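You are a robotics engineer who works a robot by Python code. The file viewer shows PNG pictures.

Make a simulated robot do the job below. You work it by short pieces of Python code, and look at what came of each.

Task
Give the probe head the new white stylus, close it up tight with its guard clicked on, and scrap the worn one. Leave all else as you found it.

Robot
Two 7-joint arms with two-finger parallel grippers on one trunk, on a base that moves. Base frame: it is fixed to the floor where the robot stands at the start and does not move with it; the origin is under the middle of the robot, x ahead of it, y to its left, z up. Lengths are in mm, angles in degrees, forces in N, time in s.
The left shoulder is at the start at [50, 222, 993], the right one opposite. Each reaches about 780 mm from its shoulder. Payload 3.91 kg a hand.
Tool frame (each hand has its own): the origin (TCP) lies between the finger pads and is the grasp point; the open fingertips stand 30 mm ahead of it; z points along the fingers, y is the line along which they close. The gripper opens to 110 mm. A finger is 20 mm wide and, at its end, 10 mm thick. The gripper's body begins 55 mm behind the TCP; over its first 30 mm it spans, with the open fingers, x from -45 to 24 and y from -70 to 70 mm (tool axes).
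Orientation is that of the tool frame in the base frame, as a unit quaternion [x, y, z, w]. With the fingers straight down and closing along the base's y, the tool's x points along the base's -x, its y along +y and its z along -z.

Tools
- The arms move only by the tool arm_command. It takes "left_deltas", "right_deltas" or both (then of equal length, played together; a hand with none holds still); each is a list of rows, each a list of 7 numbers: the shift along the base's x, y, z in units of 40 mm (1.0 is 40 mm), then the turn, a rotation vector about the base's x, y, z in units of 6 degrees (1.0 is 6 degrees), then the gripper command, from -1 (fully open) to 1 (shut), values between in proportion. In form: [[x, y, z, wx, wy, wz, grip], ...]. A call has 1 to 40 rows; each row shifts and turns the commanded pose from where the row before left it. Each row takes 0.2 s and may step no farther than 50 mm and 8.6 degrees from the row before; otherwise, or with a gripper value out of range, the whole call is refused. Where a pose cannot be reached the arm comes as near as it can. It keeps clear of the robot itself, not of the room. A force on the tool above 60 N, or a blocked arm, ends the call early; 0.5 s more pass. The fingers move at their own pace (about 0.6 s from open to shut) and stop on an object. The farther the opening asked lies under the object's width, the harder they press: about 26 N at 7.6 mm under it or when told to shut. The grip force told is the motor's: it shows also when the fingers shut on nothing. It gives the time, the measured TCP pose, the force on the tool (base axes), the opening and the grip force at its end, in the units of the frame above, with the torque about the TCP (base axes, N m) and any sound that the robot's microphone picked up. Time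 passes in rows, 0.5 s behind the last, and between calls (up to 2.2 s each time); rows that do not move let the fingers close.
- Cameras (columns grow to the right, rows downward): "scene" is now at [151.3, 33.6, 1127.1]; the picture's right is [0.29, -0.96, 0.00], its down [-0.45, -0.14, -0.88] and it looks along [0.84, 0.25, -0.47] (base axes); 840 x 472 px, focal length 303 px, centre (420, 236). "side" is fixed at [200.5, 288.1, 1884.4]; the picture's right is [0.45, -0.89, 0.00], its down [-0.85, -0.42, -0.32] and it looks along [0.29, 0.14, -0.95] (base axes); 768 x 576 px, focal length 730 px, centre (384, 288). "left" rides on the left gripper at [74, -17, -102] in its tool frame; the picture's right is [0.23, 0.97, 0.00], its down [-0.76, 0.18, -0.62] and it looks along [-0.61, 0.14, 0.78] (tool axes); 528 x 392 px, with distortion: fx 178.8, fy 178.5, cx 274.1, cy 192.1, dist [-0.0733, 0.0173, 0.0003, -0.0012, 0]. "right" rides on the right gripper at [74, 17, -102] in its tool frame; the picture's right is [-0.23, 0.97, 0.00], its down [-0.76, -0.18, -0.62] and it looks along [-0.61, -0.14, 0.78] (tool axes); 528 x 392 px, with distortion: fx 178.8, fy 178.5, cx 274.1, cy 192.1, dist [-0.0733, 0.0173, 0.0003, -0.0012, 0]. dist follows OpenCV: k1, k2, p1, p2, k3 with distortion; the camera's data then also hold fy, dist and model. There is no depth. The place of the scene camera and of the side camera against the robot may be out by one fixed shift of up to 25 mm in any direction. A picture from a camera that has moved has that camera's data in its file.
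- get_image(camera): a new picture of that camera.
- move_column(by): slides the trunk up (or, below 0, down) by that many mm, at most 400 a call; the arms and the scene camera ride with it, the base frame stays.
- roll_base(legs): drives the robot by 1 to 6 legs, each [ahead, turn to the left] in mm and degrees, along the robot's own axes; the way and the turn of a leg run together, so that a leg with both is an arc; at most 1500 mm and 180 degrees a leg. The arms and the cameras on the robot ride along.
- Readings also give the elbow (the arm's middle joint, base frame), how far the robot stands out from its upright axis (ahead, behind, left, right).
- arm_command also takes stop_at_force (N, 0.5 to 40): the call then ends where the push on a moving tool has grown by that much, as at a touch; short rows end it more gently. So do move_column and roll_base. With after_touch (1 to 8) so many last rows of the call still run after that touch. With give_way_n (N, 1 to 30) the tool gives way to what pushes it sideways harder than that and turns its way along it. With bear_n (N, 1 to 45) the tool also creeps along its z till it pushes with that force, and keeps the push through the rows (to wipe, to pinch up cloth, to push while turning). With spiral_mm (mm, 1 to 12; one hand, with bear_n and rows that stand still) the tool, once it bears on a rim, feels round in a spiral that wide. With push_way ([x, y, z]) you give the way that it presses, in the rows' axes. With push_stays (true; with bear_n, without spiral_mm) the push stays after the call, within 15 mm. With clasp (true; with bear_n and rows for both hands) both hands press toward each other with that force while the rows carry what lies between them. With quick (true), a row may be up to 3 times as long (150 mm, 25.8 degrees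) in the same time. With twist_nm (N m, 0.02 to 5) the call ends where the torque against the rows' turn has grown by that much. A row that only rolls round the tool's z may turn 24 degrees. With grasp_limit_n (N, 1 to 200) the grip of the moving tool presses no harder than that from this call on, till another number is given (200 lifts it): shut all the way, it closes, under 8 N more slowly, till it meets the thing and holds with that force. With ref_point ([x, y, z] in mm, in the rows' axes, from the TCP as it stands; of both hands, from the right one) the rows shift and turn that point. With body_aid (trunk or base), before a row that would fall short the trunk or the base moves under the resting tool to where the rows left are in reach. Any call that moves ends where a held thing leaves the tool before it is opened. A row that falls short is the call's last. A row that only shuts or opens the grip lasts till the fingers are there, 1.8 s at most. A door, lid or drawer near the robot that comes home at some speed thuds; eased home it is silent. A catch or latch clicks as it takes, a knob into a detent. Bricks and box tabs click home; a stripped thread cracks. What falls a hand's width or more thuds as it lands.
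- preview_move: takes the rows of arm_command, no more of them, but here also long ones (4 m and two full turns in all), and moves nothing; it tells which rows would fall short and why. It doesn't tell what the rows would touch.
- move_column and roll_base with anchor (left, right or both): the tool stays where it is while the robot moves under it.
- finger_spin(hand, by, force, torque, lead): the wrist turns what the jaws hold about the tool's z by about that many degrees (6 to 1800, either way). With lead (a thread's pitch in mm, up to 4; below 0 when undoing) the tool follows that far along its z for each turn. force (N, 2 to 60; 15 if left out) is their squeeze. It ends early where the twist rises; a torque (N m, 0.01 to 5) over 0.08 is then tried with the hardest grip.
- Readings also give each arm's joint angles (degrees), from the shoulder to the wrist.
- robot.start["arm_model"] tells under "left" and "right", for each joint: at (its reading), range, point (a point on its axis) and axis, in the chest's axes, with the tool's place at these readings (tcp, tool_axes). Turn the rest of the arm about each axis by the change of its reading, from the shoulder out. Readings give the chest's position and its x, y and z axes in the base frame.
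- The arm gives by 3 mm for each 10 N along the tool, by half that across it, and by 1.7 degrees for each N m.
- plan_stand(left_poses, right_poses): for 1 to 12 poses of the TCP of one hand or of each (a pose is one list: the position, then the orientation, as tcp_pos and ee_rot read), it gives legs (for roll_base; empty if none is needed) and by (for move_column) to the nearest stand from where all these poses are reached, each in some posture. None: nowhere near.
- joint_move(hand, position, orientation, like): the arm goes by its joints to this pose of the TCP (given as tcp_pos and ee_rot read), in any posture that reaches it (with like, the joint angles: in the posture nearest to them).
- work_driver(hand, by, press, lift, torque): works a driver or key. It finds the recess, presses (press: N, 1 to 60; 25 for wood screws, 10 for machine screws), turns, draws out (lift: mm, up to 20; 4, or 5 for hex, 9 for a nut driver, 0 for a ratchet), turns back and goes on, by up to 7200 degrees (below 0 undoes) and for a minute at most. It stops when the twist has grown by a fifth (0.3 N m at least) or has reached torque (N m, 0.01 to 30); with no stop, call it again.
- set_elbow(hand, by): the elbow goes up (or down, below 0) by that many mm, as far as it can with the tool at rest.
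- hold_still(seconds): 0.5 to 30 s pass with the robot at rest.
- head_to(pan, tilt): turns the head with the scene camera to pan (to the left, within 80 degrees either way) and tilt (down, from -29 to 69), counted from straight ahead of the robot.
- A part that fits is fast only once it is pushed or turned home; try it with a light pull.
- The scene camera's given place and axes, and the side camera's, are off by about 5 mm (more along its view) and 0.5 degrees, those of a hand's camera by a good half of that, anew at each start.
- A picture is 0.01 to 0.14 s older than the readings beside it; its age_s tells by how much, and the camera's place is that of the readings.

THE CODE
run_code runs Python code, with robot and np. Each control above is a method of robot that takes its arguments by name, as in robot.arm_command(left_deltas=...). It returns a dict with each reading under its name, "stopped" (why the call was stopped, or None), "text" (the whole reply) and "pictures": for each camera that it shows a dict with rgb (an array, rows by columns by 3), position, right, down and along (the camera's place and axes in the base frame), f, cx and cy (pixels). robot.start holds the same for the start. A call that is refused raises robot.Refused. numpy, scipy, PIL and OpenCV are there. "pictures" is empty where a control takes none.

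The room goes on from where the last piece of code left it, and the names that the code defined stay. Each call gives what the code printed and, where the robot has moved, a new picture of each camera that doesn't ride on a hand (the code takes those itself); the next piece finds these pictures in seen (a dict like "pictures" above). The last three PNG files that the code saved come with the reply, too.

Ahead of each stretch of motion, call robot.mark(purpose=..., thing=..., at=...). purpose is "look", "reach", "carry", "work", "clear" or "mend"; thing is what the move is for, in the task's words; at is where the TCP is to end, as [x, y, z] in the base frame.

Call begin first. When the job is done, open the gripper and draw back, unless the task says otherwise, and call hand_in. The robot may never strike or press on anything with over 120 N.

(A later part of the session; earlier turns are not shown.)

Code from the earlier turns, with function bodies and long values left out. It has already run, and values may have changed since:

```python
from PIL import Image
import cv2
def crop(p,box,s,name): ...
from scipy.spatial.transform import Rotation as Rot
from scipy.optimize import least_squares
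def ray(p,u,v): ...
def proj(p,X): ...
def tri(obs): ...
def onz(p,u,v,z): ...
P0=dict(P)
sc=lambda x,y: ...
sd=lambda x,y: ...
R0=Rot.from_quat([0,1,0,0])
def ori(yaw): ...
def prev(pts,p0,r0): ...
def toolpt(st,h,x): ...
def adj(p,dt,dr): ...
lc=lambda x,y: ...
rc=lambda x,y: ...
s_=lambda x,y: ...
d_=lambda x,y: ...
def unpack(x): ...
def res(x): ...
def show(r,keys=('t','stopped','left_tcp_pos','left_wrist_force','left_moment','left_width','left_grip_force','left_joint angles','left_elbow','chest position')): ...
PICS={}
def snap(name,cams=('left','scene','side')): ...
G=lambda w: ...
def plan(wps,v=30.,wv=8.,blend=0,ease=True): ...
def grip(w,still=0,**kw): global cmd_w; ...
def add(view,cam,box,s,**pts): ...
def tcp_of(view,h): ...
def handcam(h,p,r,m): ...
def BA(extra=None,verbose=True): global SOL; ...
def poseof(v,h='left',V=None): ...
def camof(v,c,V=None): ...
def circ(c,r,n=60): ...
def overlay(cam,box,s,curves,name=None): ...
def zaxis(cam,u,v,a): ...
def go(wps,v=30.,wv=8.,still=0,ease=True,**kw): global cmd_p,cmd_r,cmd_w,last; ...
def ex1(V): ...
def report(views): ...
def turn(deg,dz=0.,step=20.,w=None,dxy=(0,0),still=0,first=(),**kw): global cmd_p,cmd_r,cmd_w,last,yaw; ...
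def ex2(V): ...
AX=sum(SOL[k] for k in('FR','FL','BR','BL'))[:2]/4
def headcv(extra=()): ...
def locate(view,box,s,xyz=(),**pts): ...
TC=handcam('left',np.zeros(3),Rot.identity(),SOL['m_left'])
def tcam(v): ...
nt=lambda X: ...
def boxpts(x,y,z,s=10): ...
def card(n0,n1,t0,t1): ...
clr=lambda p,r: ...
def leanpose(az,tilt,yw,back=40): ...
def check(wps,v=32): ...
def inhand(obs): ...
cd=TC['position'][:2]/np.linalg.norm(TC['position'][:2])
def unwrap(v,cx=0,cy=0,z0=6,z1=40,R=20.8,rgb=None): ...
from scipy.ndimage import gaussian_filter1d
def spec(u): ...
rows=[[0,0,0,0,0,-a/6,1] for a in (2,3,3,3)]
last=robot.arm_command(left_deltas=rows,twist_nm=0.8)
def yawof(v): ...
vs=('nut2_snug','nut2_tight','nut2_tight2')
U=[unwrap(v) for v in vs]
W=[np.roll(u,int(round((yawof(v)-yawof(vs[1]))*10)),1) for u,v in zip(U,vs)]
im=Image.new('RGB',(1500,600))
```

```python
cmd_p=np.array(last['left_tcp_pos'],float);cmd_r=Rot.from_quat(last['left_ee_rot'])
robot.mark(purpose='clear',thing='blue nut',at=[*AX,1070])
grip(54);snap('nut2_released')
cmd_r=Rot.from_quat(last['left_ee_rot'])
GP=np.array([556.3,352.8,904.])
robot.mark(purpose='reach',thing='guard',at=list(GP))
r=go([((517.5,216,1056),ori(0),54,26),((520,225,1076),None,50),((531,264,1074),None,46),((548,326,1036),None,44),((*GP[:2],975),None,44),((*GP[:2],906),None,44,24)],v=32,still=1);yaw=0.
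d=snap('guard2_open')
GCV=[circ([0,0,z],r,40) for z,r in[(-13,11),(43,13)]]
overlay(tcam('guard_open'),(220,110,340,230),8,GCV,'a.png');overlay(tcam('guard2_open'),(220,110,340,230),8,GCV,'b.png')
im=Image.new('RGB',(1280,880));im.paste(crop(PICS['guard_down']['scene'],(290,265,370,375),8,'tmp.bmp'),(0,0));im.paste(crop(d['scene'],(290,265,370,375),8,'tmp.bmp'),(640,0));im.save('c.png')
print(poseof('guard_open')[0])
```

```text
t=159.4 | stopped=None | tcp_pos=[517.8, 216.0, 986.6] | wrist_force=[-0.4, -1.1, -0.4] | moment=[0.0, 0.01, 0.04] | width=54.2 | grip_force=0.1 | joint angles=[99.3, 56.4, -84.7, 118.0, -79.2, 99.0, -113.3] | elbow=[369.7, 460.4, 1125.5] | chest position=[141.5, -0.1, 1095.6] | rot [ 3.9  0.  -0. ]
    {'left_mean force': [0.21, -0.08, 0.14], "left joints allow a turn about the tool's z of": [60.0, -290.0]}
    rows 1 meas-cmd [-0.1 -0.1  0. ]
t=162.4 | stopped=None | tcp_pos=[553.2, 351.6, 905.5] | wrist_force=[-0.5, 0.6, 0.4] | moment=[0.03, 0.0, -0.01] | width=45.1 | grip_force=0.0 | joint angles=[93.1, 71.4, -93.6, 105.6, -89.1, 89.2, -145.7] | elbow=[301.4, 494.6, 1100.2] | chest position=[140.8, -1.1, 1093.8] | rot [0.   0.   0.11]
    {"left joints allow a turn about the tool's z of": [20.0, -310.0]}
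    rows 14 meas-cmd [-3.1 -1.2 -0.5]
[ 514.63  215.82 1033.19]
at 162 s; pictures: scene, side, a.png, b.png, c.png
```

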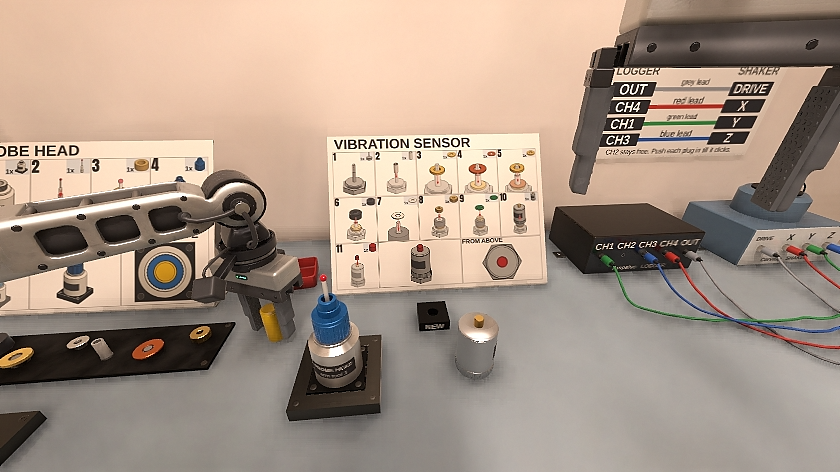

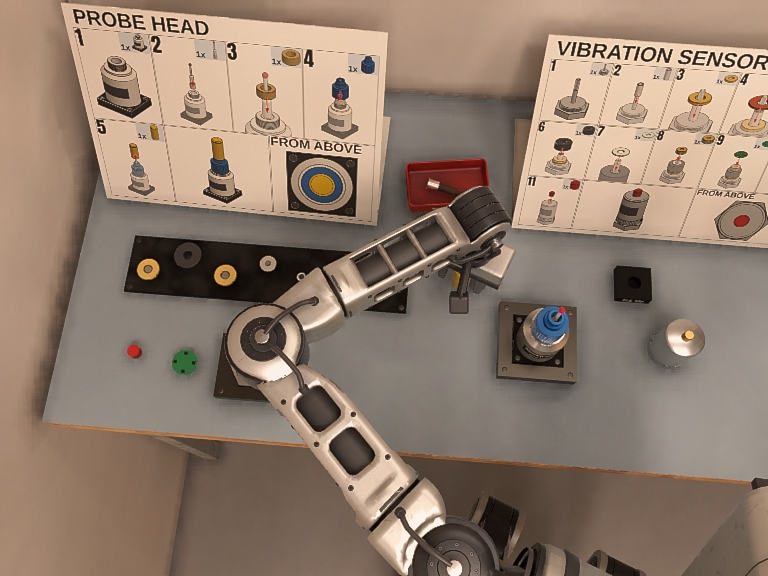

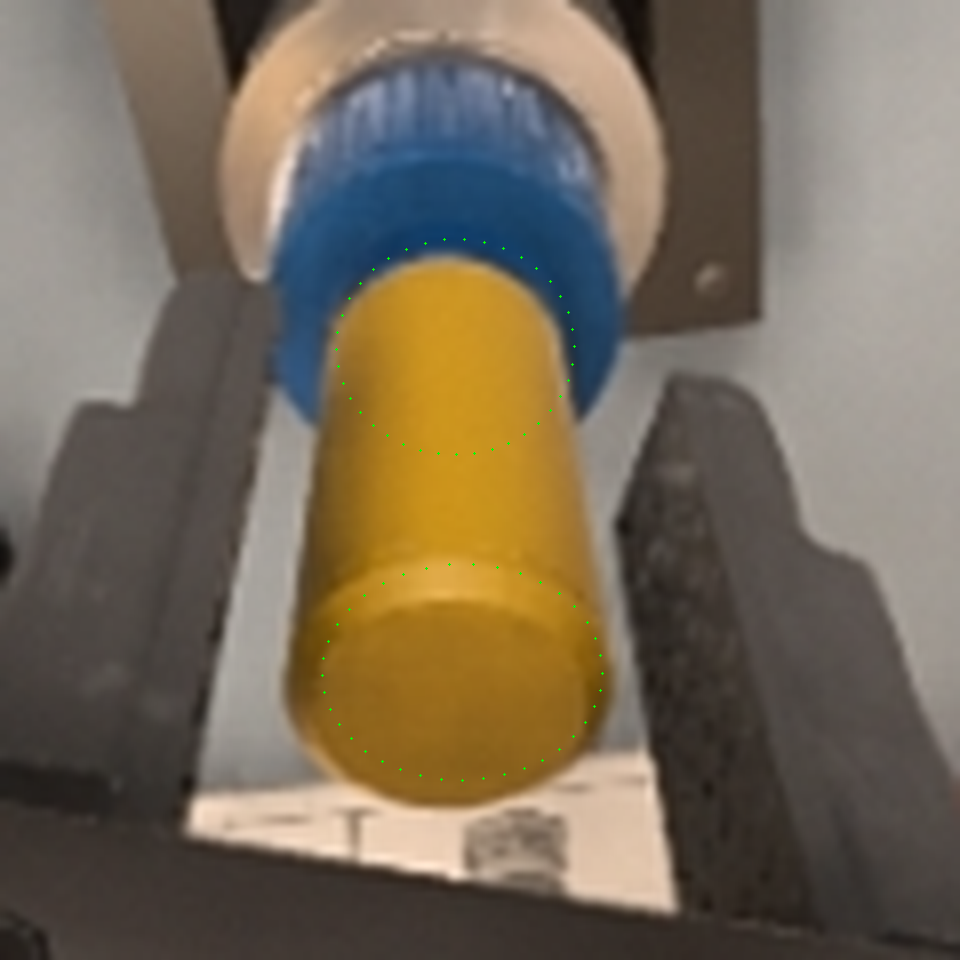

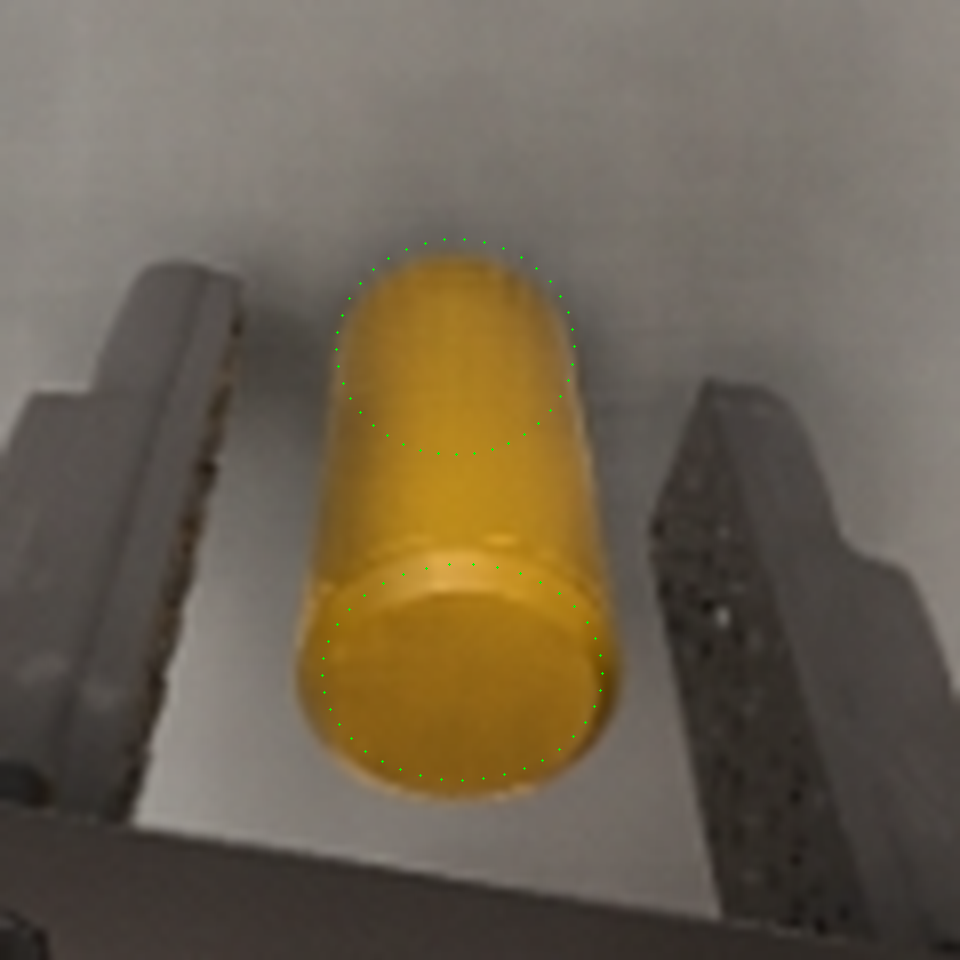

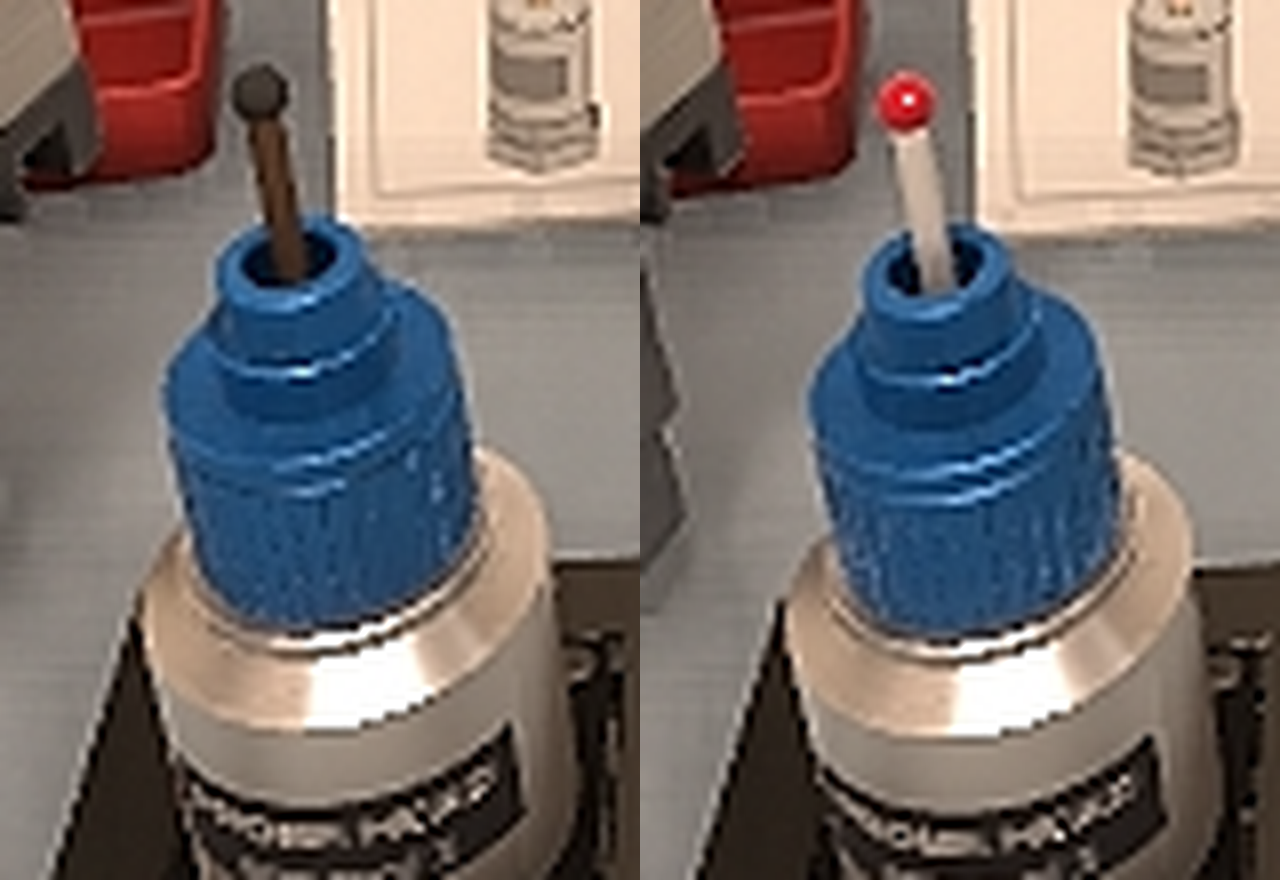

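```python
cmd_p=np.array([553.5,352.0,905.4])
rows=[[2.3/40,.3/40,0,0,0,0,G(36)]]+[[0,0,0,0,0,0,G(31)]]+[[0,0,0,0,0,0,1]]*3
last=robot.arm_command(left_deltas=rows);show(last);cmd_p=cmd_p+[2.3,.3,0];cmd_w=0;cmd_r=ori(0)
snap('guard2_held')
robot.mark(purpose='carry',thing='guard',at=[*AX,1034])
if 24<last['left_width']<27:
    r=go([((*cmd_p[:2],975),None,None),((548,325,1052),None,None),((531,264,1093),None,None),((519,222,1092),None,None,24),((*AX,1083),None,None,12),((*AX,1049),None,None,14)],v=32,still=1)
d=snap('guard2_over')
overlay(tcam('guard2_over'),(220,110,340,230),8,GCV,'a.png')
overlay(camof('guard2_over','left'),(200,60,350,220),7,headcv(),'b.png');crop(d['scene'],(280,225,380,365),8,'c.png')
```

```text
t=163.9 | stopped=None | tcp_pos=[557.3, 353.0, 903.8] | wrist_force=[-0.1, 0.8, -0.1] | moment=[0.0, -0.02, -0.01] | width=25.6 | grip_force=25.7 | joint angles=[93.0, 70.8, -93.5, 104.8, -89.1, 89.2, -146.0] | elbow=[307.3, 495.2, 1102.3] | chest position=[140.8, -1.1, 1093.8] | rot [-0.    0.11  0.11]
    {'left_mean force': [0.14, 0.15, -0.16], "left joints allow a turn about the tool's z of": [20.0, -310.0]}
t=167.1 | stopped=None | tcp_pos=[518.1, 214.9, 1048.6] | wrist_force=[0.8, -0.1, -0.8] | moment=[-0.02, -0.02, 0.02] | width=25.6 | grip_force=26.0 | joint angles=[116.6, 54.0, -93.6, 112.6, -68.4, 100.4, -119.7] | elbow=[363.6, 451.7, 1178.5] | chest position=[140.8, 0.3, 1094.3] | rot [0.   0.   0.11]
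    {"left joints allow a turn about the tool's z of": [50.0, -310.0]}
    rows 15 meas-cmd [ 1.28 -0.43 -0.4 ]
at 167 s; pictures: scene, side, a.png, b.png, c.png
```

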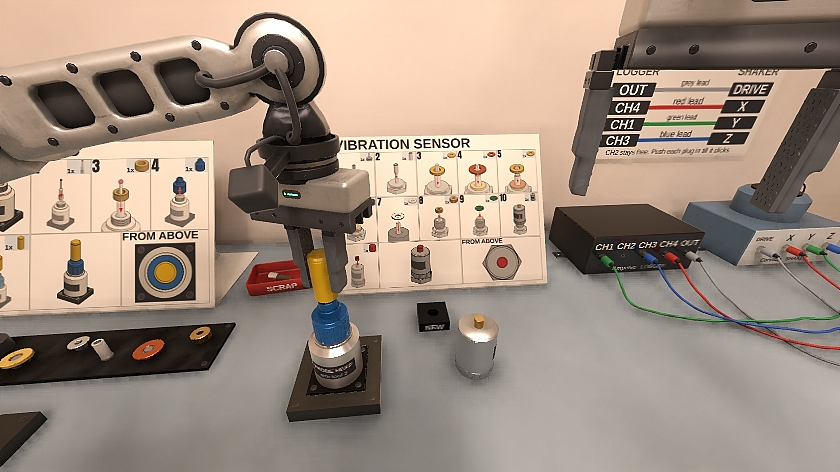

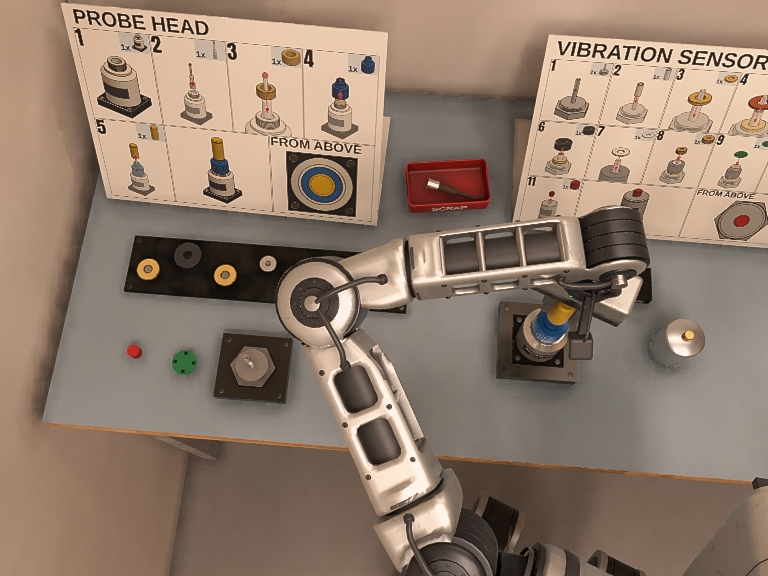

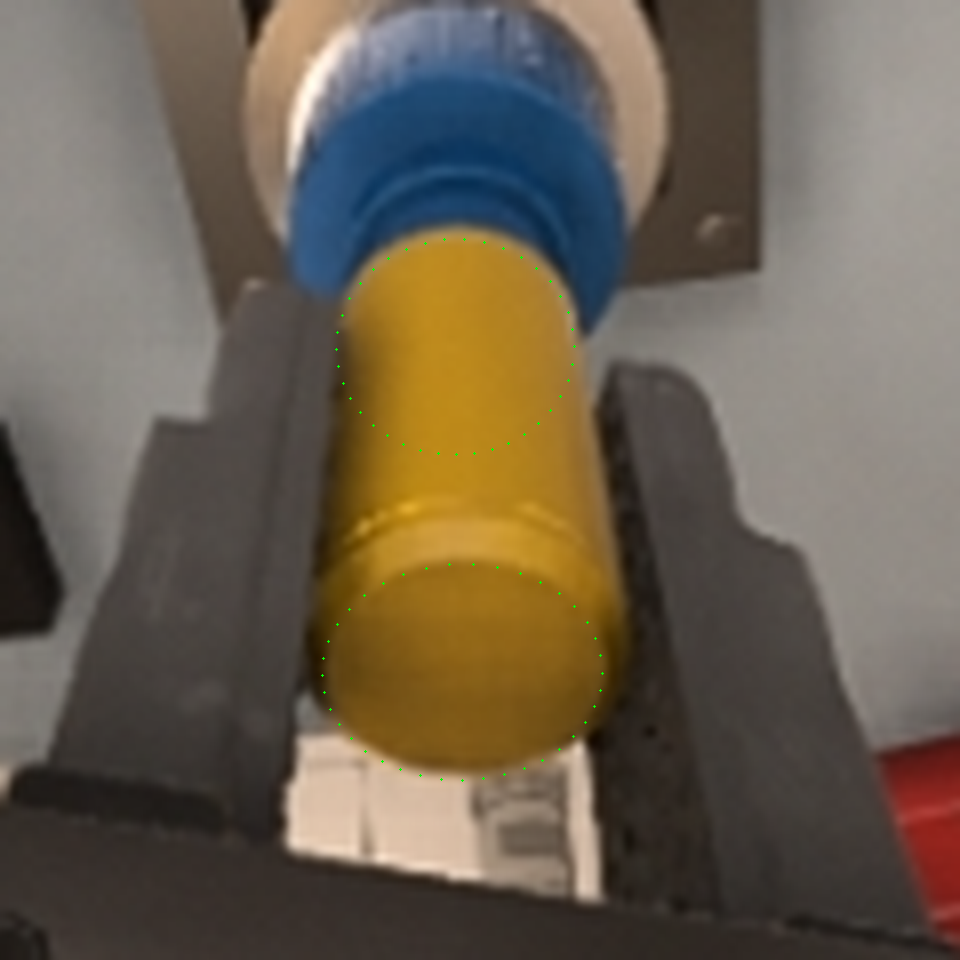

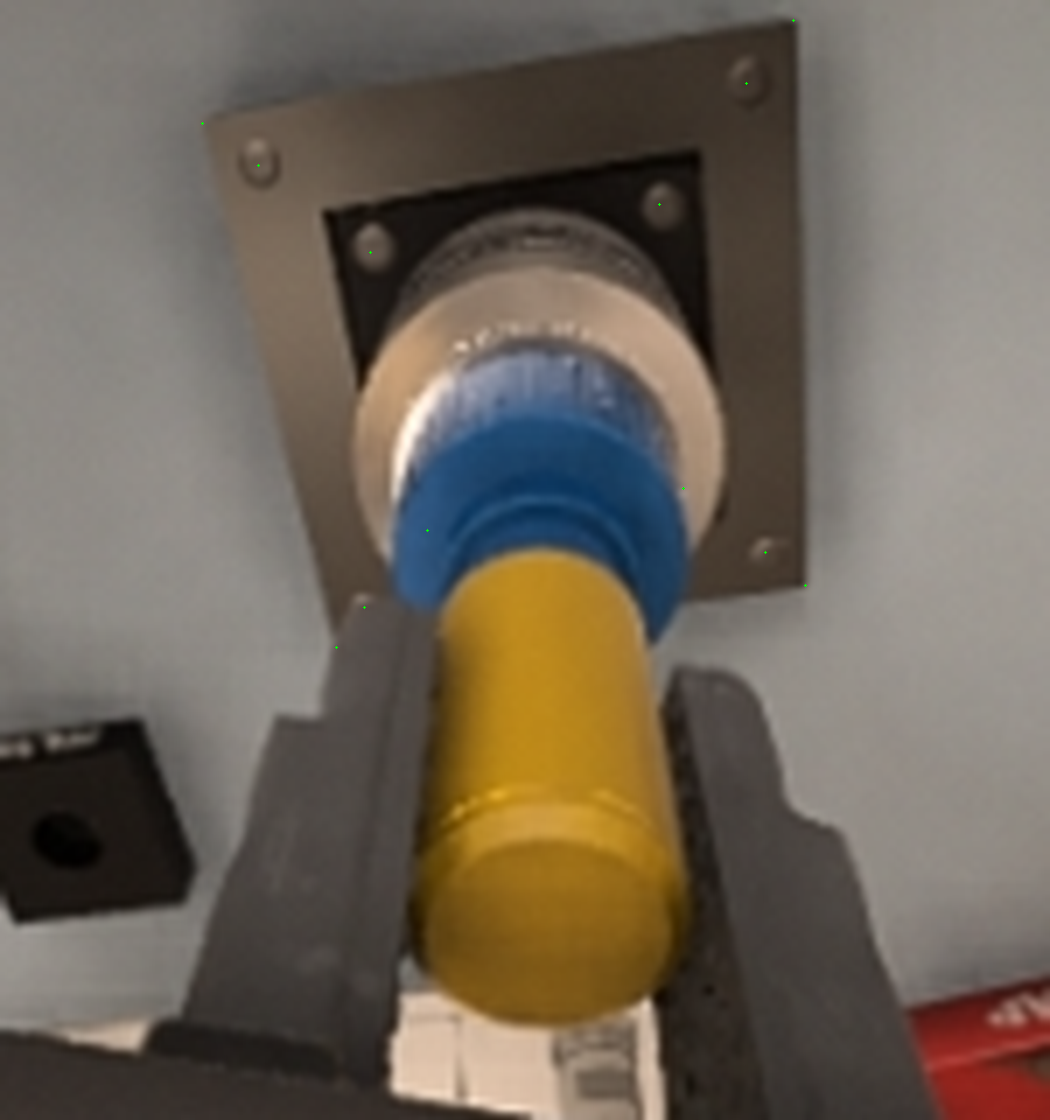

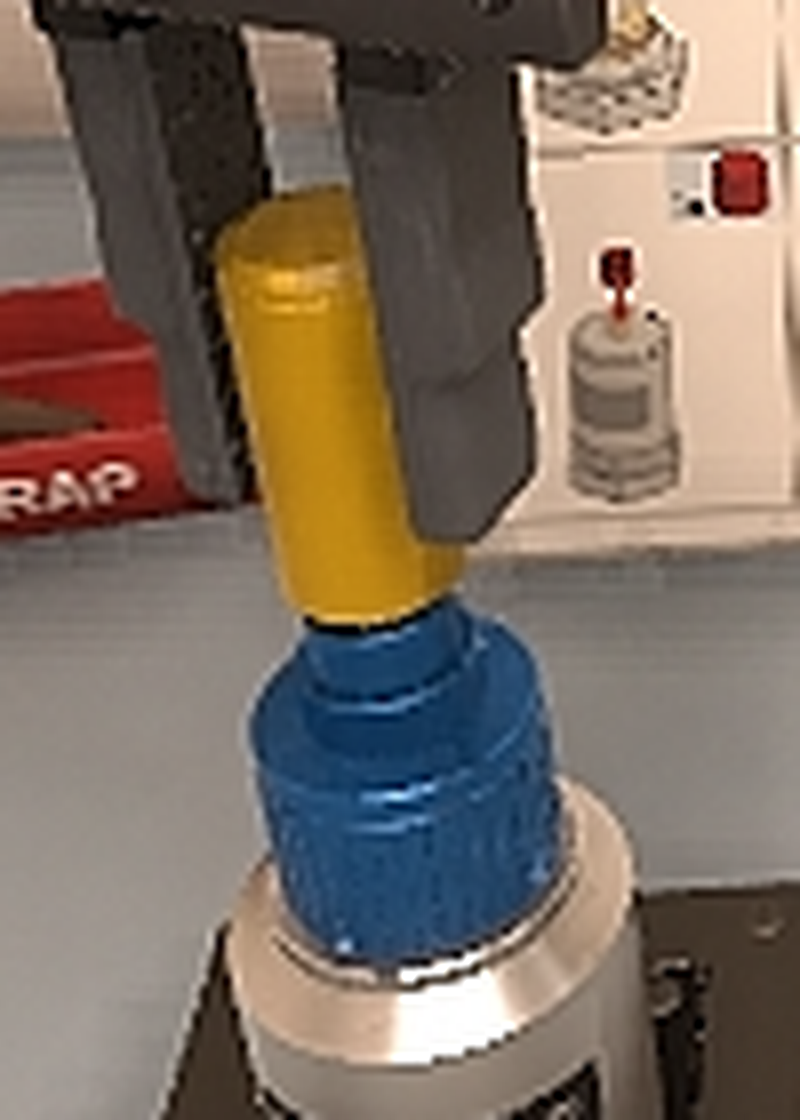

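```python
cmd_p=locate('guard2_over',(200,60),7,FR=(202,121),FL=(797,19),BL=(805,585),sFR=(259,162),sFL=(748,79),sBL=(767,550),bFR=(373,247),bFL=(662,203))
def inhand8(obs):
    def f(e): return np.concatenate([(proj(TC,np.array(X)+e)-(np.array(u)/8+[220,110])) for X,u in obs])
    return least_squares(f,np.zeros(3)).x
Xs=[(*(13*cd),43),(*(10.6*cd),-13),(*(-10.6*cd),-13)]
g0=inhand8(list(zip(Xs,[(447,254),(451,598),(450,806)])));g1=inhand8(list(zip(Xs,[(458,226),(465,557),(467,771)])))
p0,r0=poseof('guard_open');p1,r1=poseof('guard2_over')
b0=p0+r0.apply(g0+[0,0,43]);b1=p1+r1.apply(g1+[0,0,43]);print(g0,g1,b0,b1,AX)
tgt=cmd_p[:2]+((b0[:2]+AX)/2-b1[:2]);zt=cmd_p[2]+b0[2]-b1[2];print(tgt,zt)
robot.mark(purpose='work',thing='guard',at=[*tgt,zt])
if np.linalg.norm(tgt-cmd_p[:2])<2:
    r=go([((*tgt,1046),None,None,2),((*tgt,zt-7),None,None,1.8)],ease=False,stop_at_force=20)
d=snap('guard2_on')
overlay(tcam('guard2_on'),(220,110,340,230),8,GCV,'a.png');crop(d['scene'],(280,225,380,365),8,'c.png')
```

```text
guard2_over located [ 518.62  214.77 1048.57] cost 3.4 off axis [ 1.81 -0.56]
[-0.45 -0.77 -3.23] [ 2.1  -0.17 -1.5 ] [514.96 215.19 993.41] [ 516.53  214.68 1007.07] [516.82 215.33]
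[517.98 215.35] 1034.9096826882358
t=169.9 | stopped=None | tcp_pos=[517.1, 215.6, 1033.9] | wrist_force=[-2.4, -0.7, 15.5] | moment=[-0.01, 0.21, 0.03] | width=25.6 | grip_force=26.0 | joint angles=[114.8, 54.8, -94.0, 114.1, -70.1, 98.8, -119.5] | elbow=[363.8, 452.9, 1172.5] | chest position=[139.4, -1.0, 1095.2] | rot [ 0.  0. -0.]
    {"left joints allow a turn about the tool's z of": [50.0, -300.0], 'heard': 'snap'}
    rows 12 meas-cmd [-0.88  0.25  5.99]
at 170 s; pictures: scene, side, a.png, c.png
```

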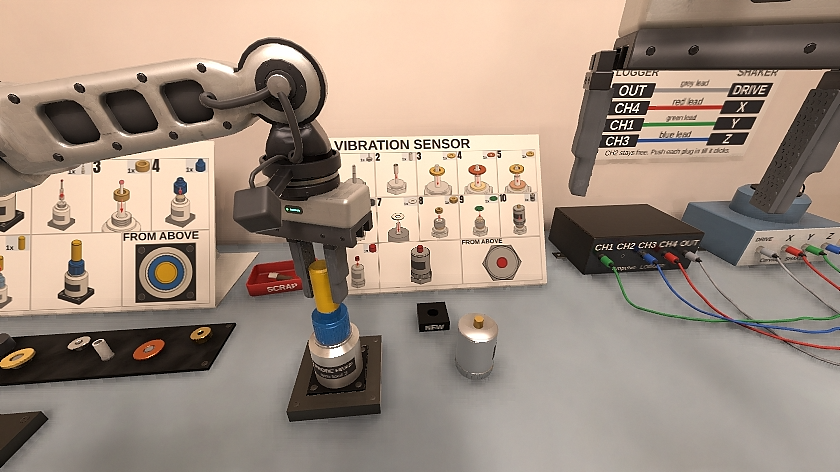

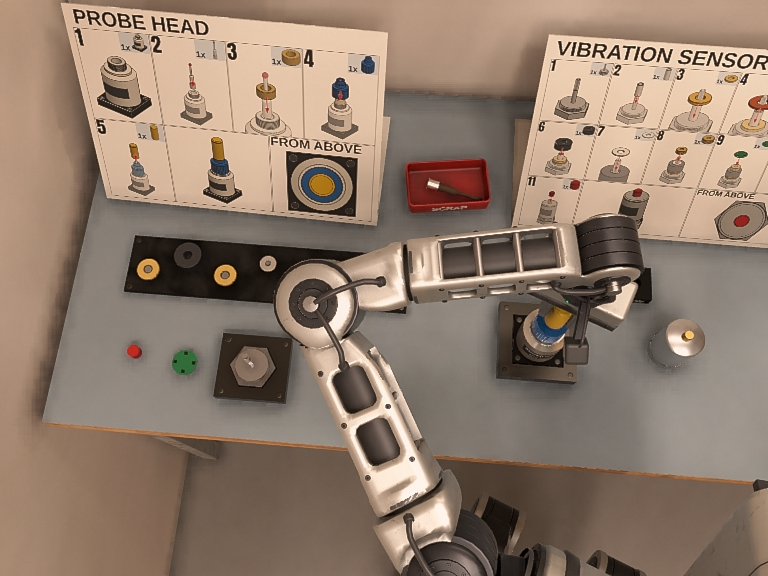

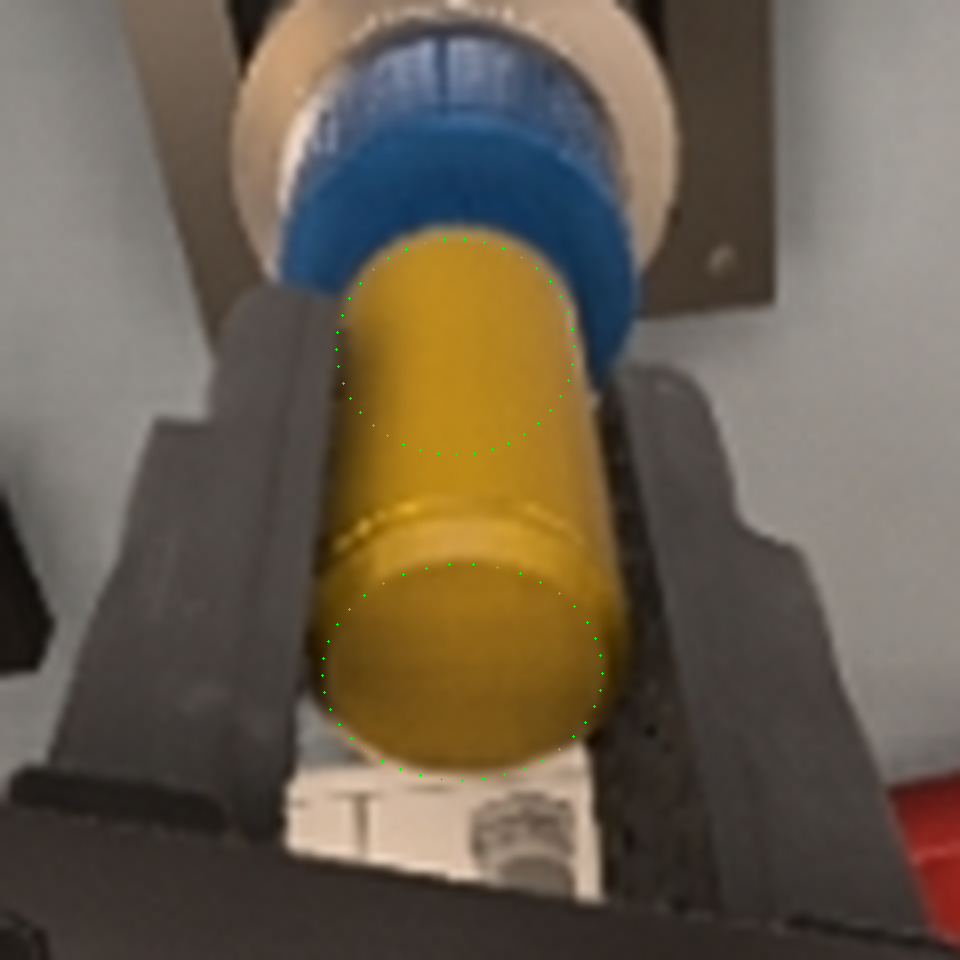

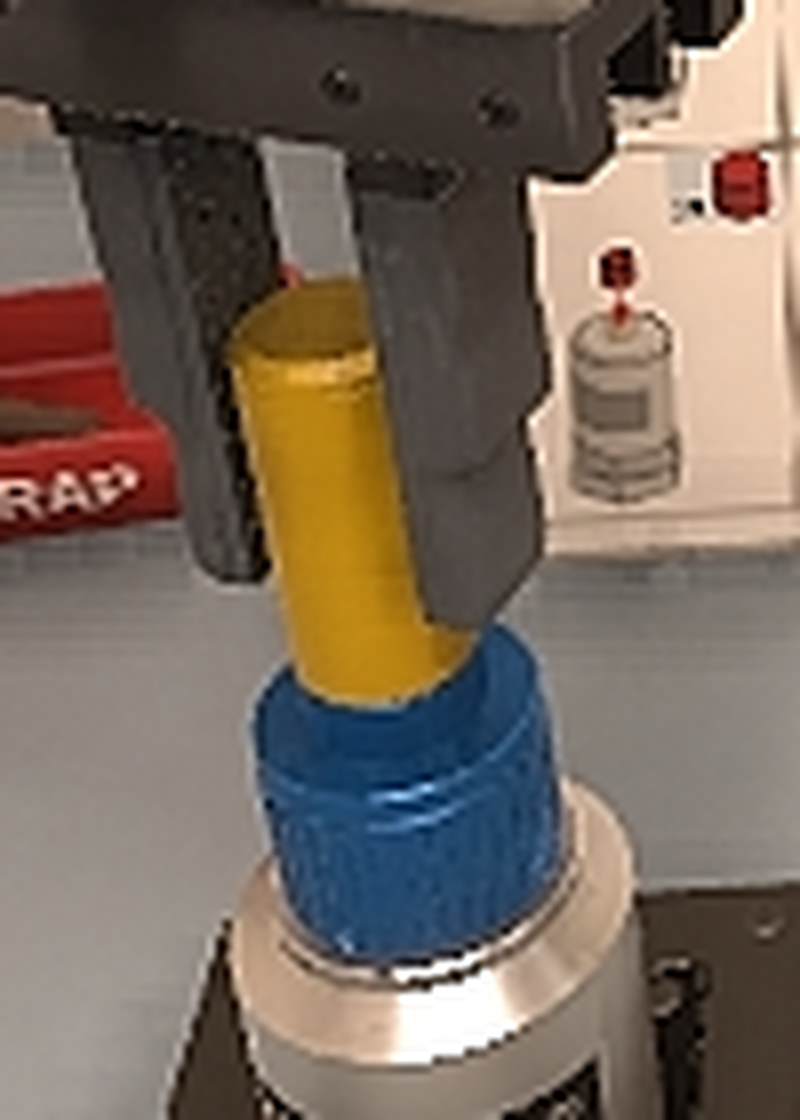

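```python
r=go([(cmd_p+[-.3,0,5.2],None,None)],v=2,ease=False,still=2)
fz=r['left_mean force'][2]
if fz>-1.8:
    r=go([(cmd_p+[0,0,min((fz+2.8)*0.33,2.5)],None,None)],v=1,ease=False,still=3)
d=snap('guard2_pull');crop(d['scene'],(280,225,380,365),8,'c.png')
```

```text
t=171.0 | stopped=None | tcp_pos=[517.2, 215.7, 1033.9] | wrist_force=[-1.6, -2.6, 4.6] | moment=[-0.09, 0.08, 0.06] | width=25.6 | grip_force=26.1 | joint angles=[114.7, 54.8, -93.9, 114.0, -70.0, 99.0, -119.5] | elbow=[362.9, 454.7, 1175.7] | chest position=[139.9, -0.9, 1095.0] | rot [ 0.23  0.23 -0.12]
    {'left_mean force': [-1.83, -2.73, 4.38], "left joints allow a turn about the tool's z of": [50.0, -300.0]}
    rows 5 meas-cmd [-0.48  0.35  0.79]
t=172.3 | stopped=None | tcp_pos=[517.3, 215.6, 1034.0] | wrist_force=[-1.9, -1.0, -3.5] | moment=[-0.02, 0.02, 0.0] | width=25.6 | grip_force=25.5 | joint angles=[114.8, 54.7, -93.8, 114.1, -69.9, 99.1, -119.3] | elbow=[364.3, 452.5, 1172.1] | chest position=[141.1, -0.0, 1094.5] | rot [ 0.23  0.34 -0.  ]
    {'left_mean force': [-0.88, -1.08, -2.64], "left joints allow a turn about the tool's z of": [50.0, -310.0]}
    rows 6 meas-cmd [-0.38  0.25 -1.48]
at 172 s; pictures: scene, side, c.png
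```

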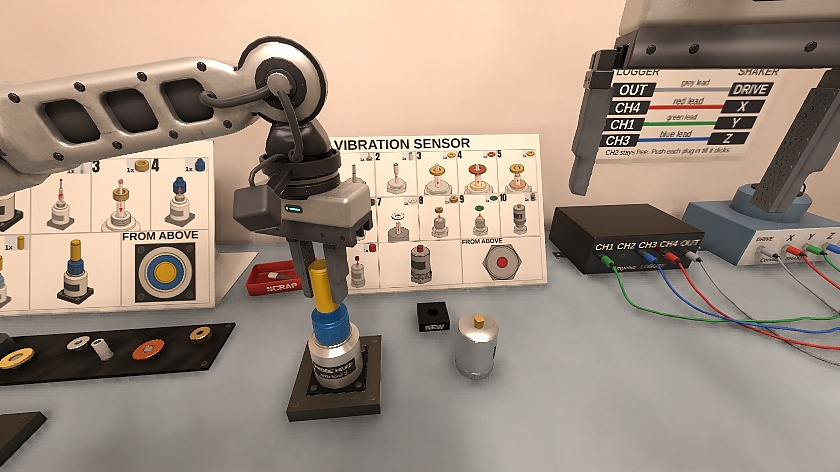

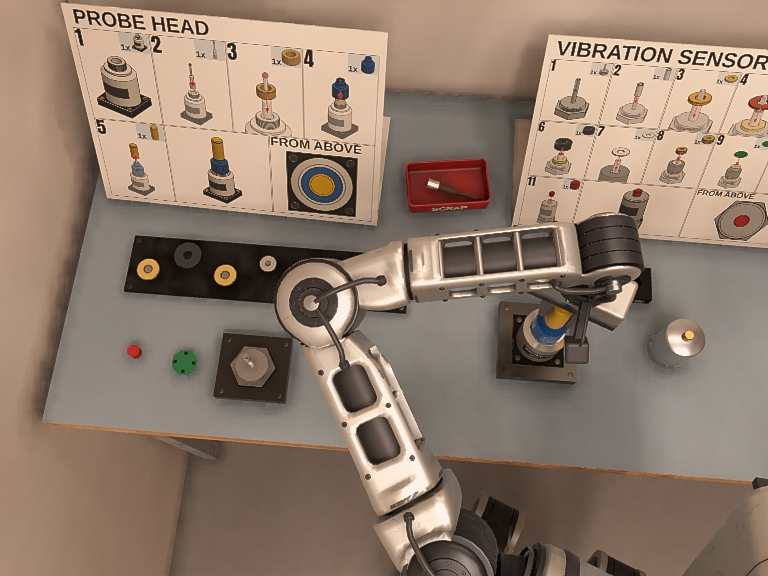

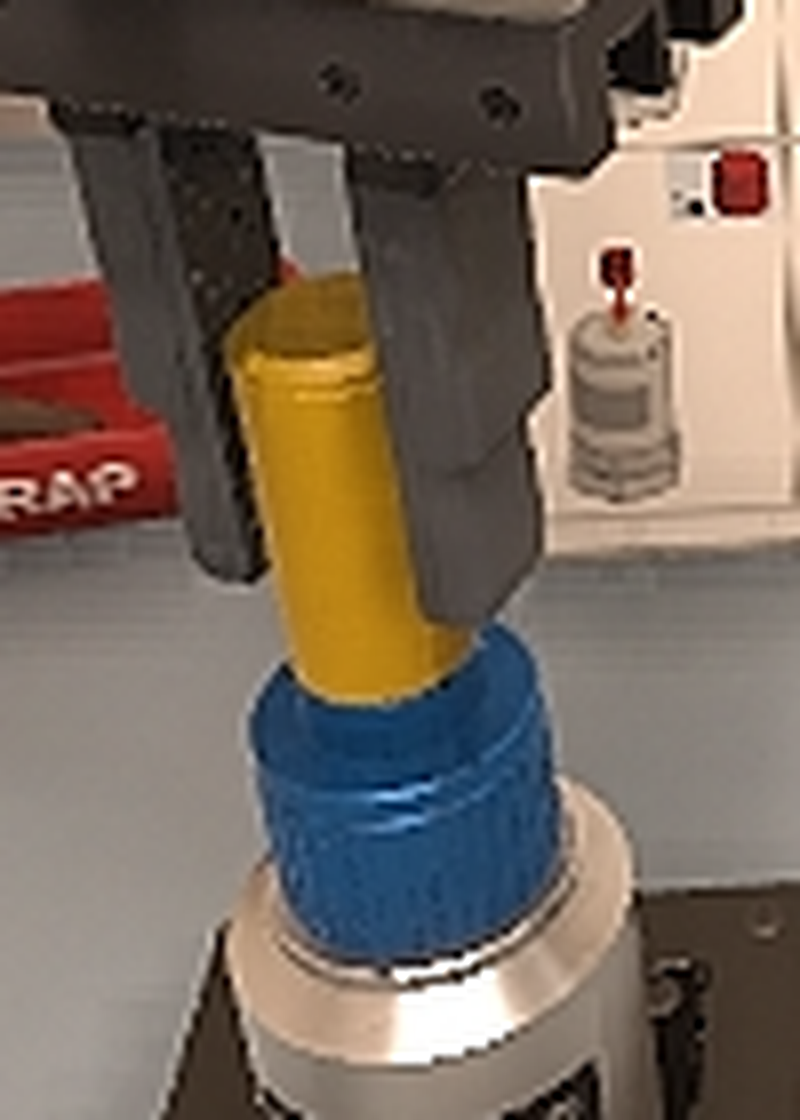

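```python
robot.mark(purpose='clear',thing='guard',at=[470,265,1140])
grip(60)
r=go([((517,216,1092),None,100,26),((500,235,1125),None,110),((470,265,1140),None,110)],v=30,still=1)
d=snap('end')
im=Image.new('RGB',(1400,1050));im.paste(crop(PICS['stand']['scene'],(280,235,380,385),7,'tmp.bmp'),(0,0));im.paste(crop(d['scene'],(280,235,380,385),7,'tmp.bmp'),(700,0));im.save('a.png')
im=Image.new('RGB',(1320,1160));im.paste(crop(P0['side'],(80,130,740,420),2,'tmp.bmp'),(0,0));im.paste(crop(d['side'],(80,130,740,420),2,'tmp.bmp'),(0,580));im.save('b.png')
```

```text
t=172.9 | stopped=None | tcp_pos=[518.5, 217.5, 1035.4] | wrist_force=[0.7, 0.9, -0.3] | moment=[-0.01, -0.01, -0.01] | width=59.3 | grip_force=0.2 | joint angles=[114.8, 54.8, -93.7, 113.8, -69.9, 99.3, -119.6] | elbow=[364.4, 453.1, 1173.4] | chest position=[141.0, -0.0, 1094.6] | rot [ 0.23  0.34 -0.  ]
    {'left_mean force': [-0.18, -0.35, -1.45], "left joints allow a turn about the tool's z of": [50.0, -310.0]}
    rows 1 meas-cmd [ 0.82  2.15 -0.08]
t=174.8 | stopped=None | tcp_pos=[471.8, 266.8, 1141.0] | wrist_force=[0.2, 0.0, -0.5] | moment=[0.0, -0.03, 0.0] | width=109.5 | grip_force=0.0 | joint angles=[136.0, 60.4, -97.2, 109.5, -56.1, 112.5, -125.2] | elbow=[309.1, 470.7, 1212.0] | chest position=[140.3, -1.1, 1093.1] | rot [ 0.23  0.11 -0.11]
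    {"left joints allow a turn about the tool's z of": [40.0, -310.0]}
    rows 8 meas-cmd [1.8 1.8 1. ]
at 175 s; pictures: scene, side, a.png, b.png
```

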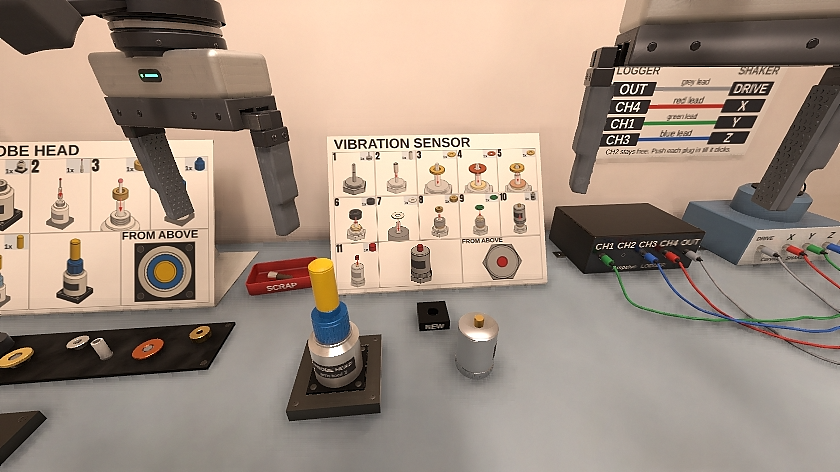

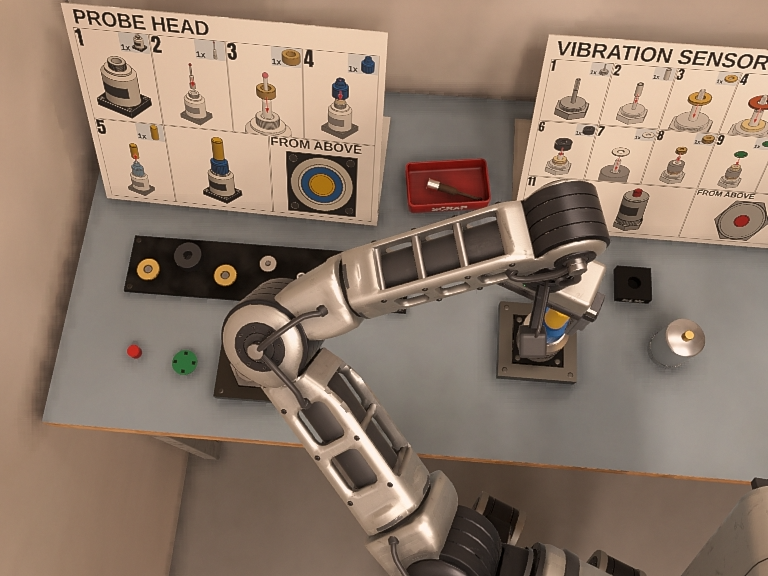

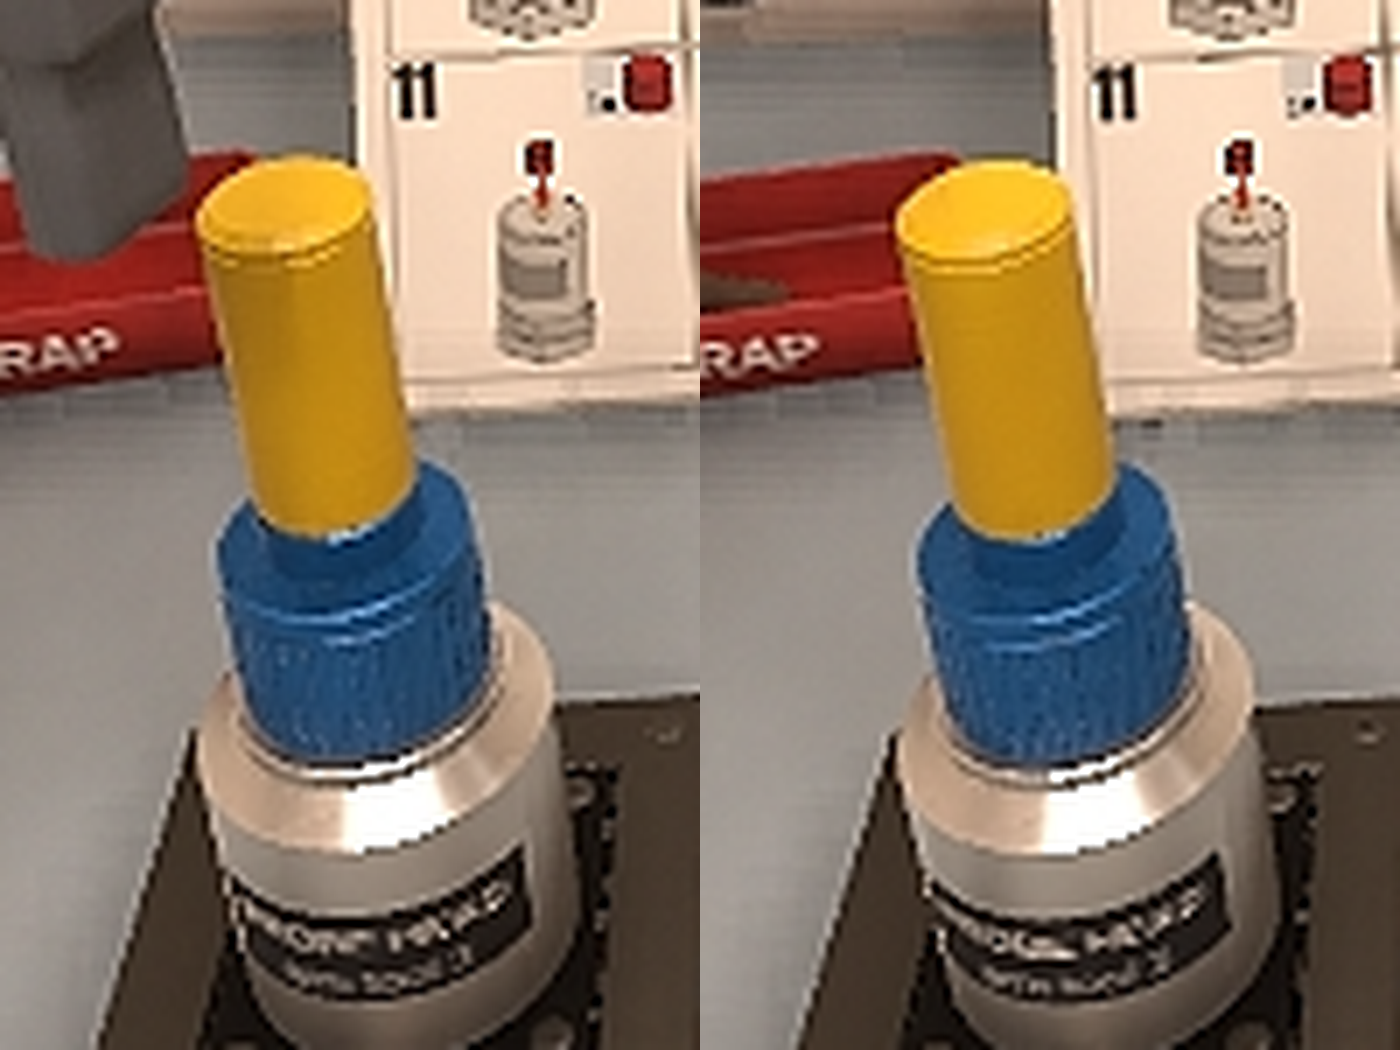

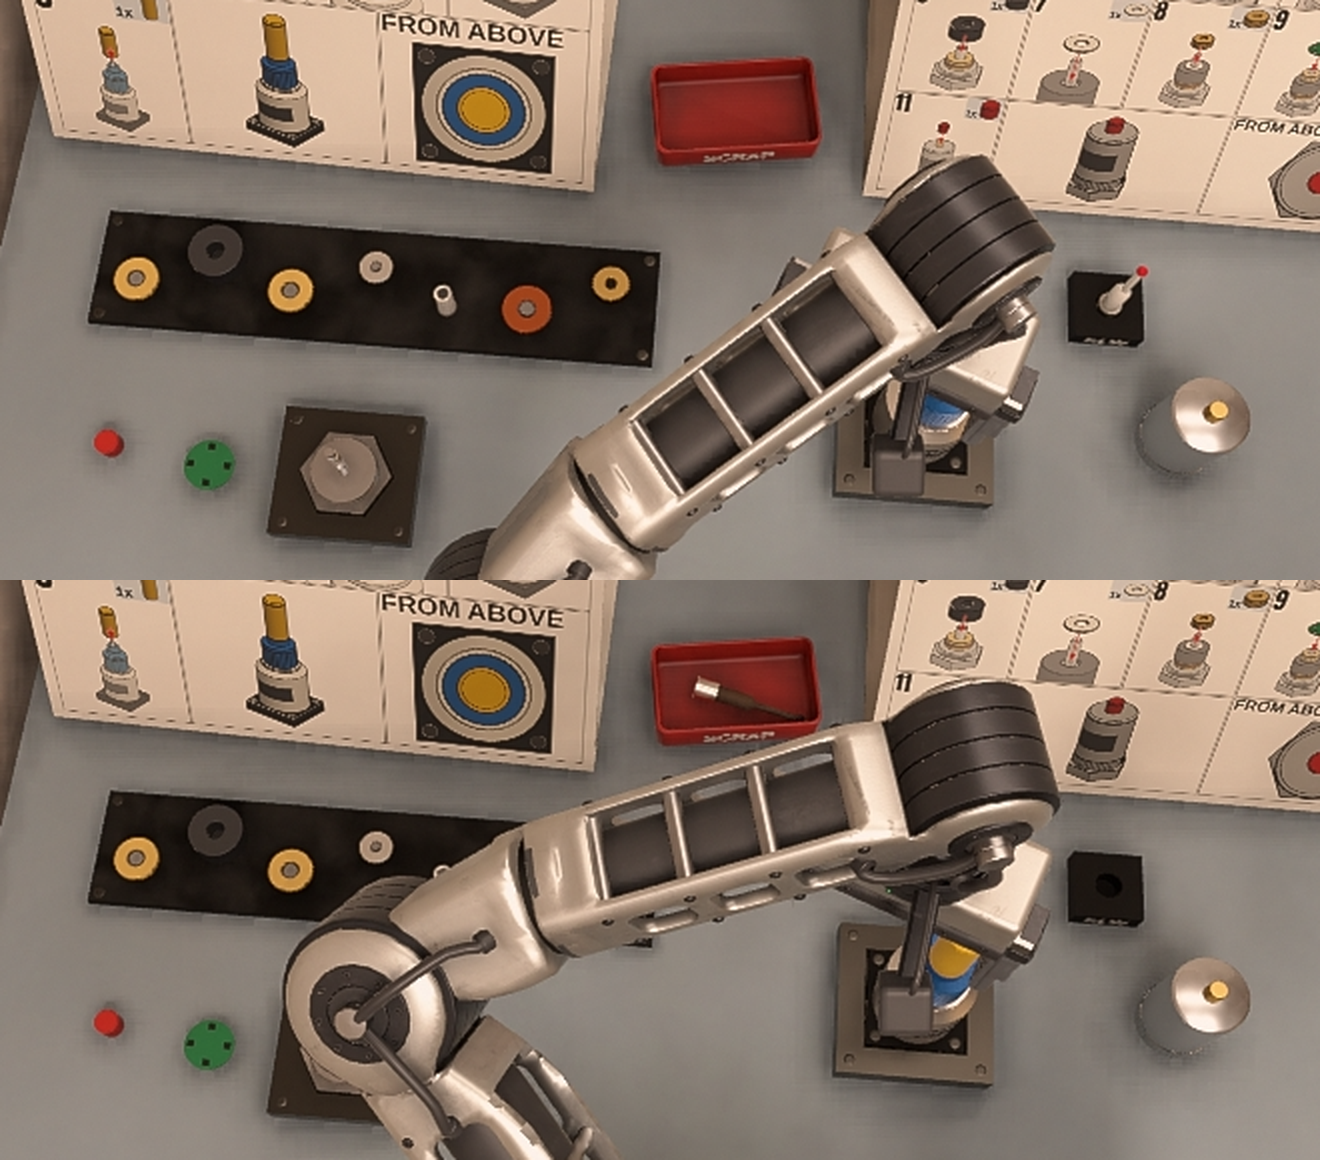

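Request:
hand_in()

```text
Handed in.
```

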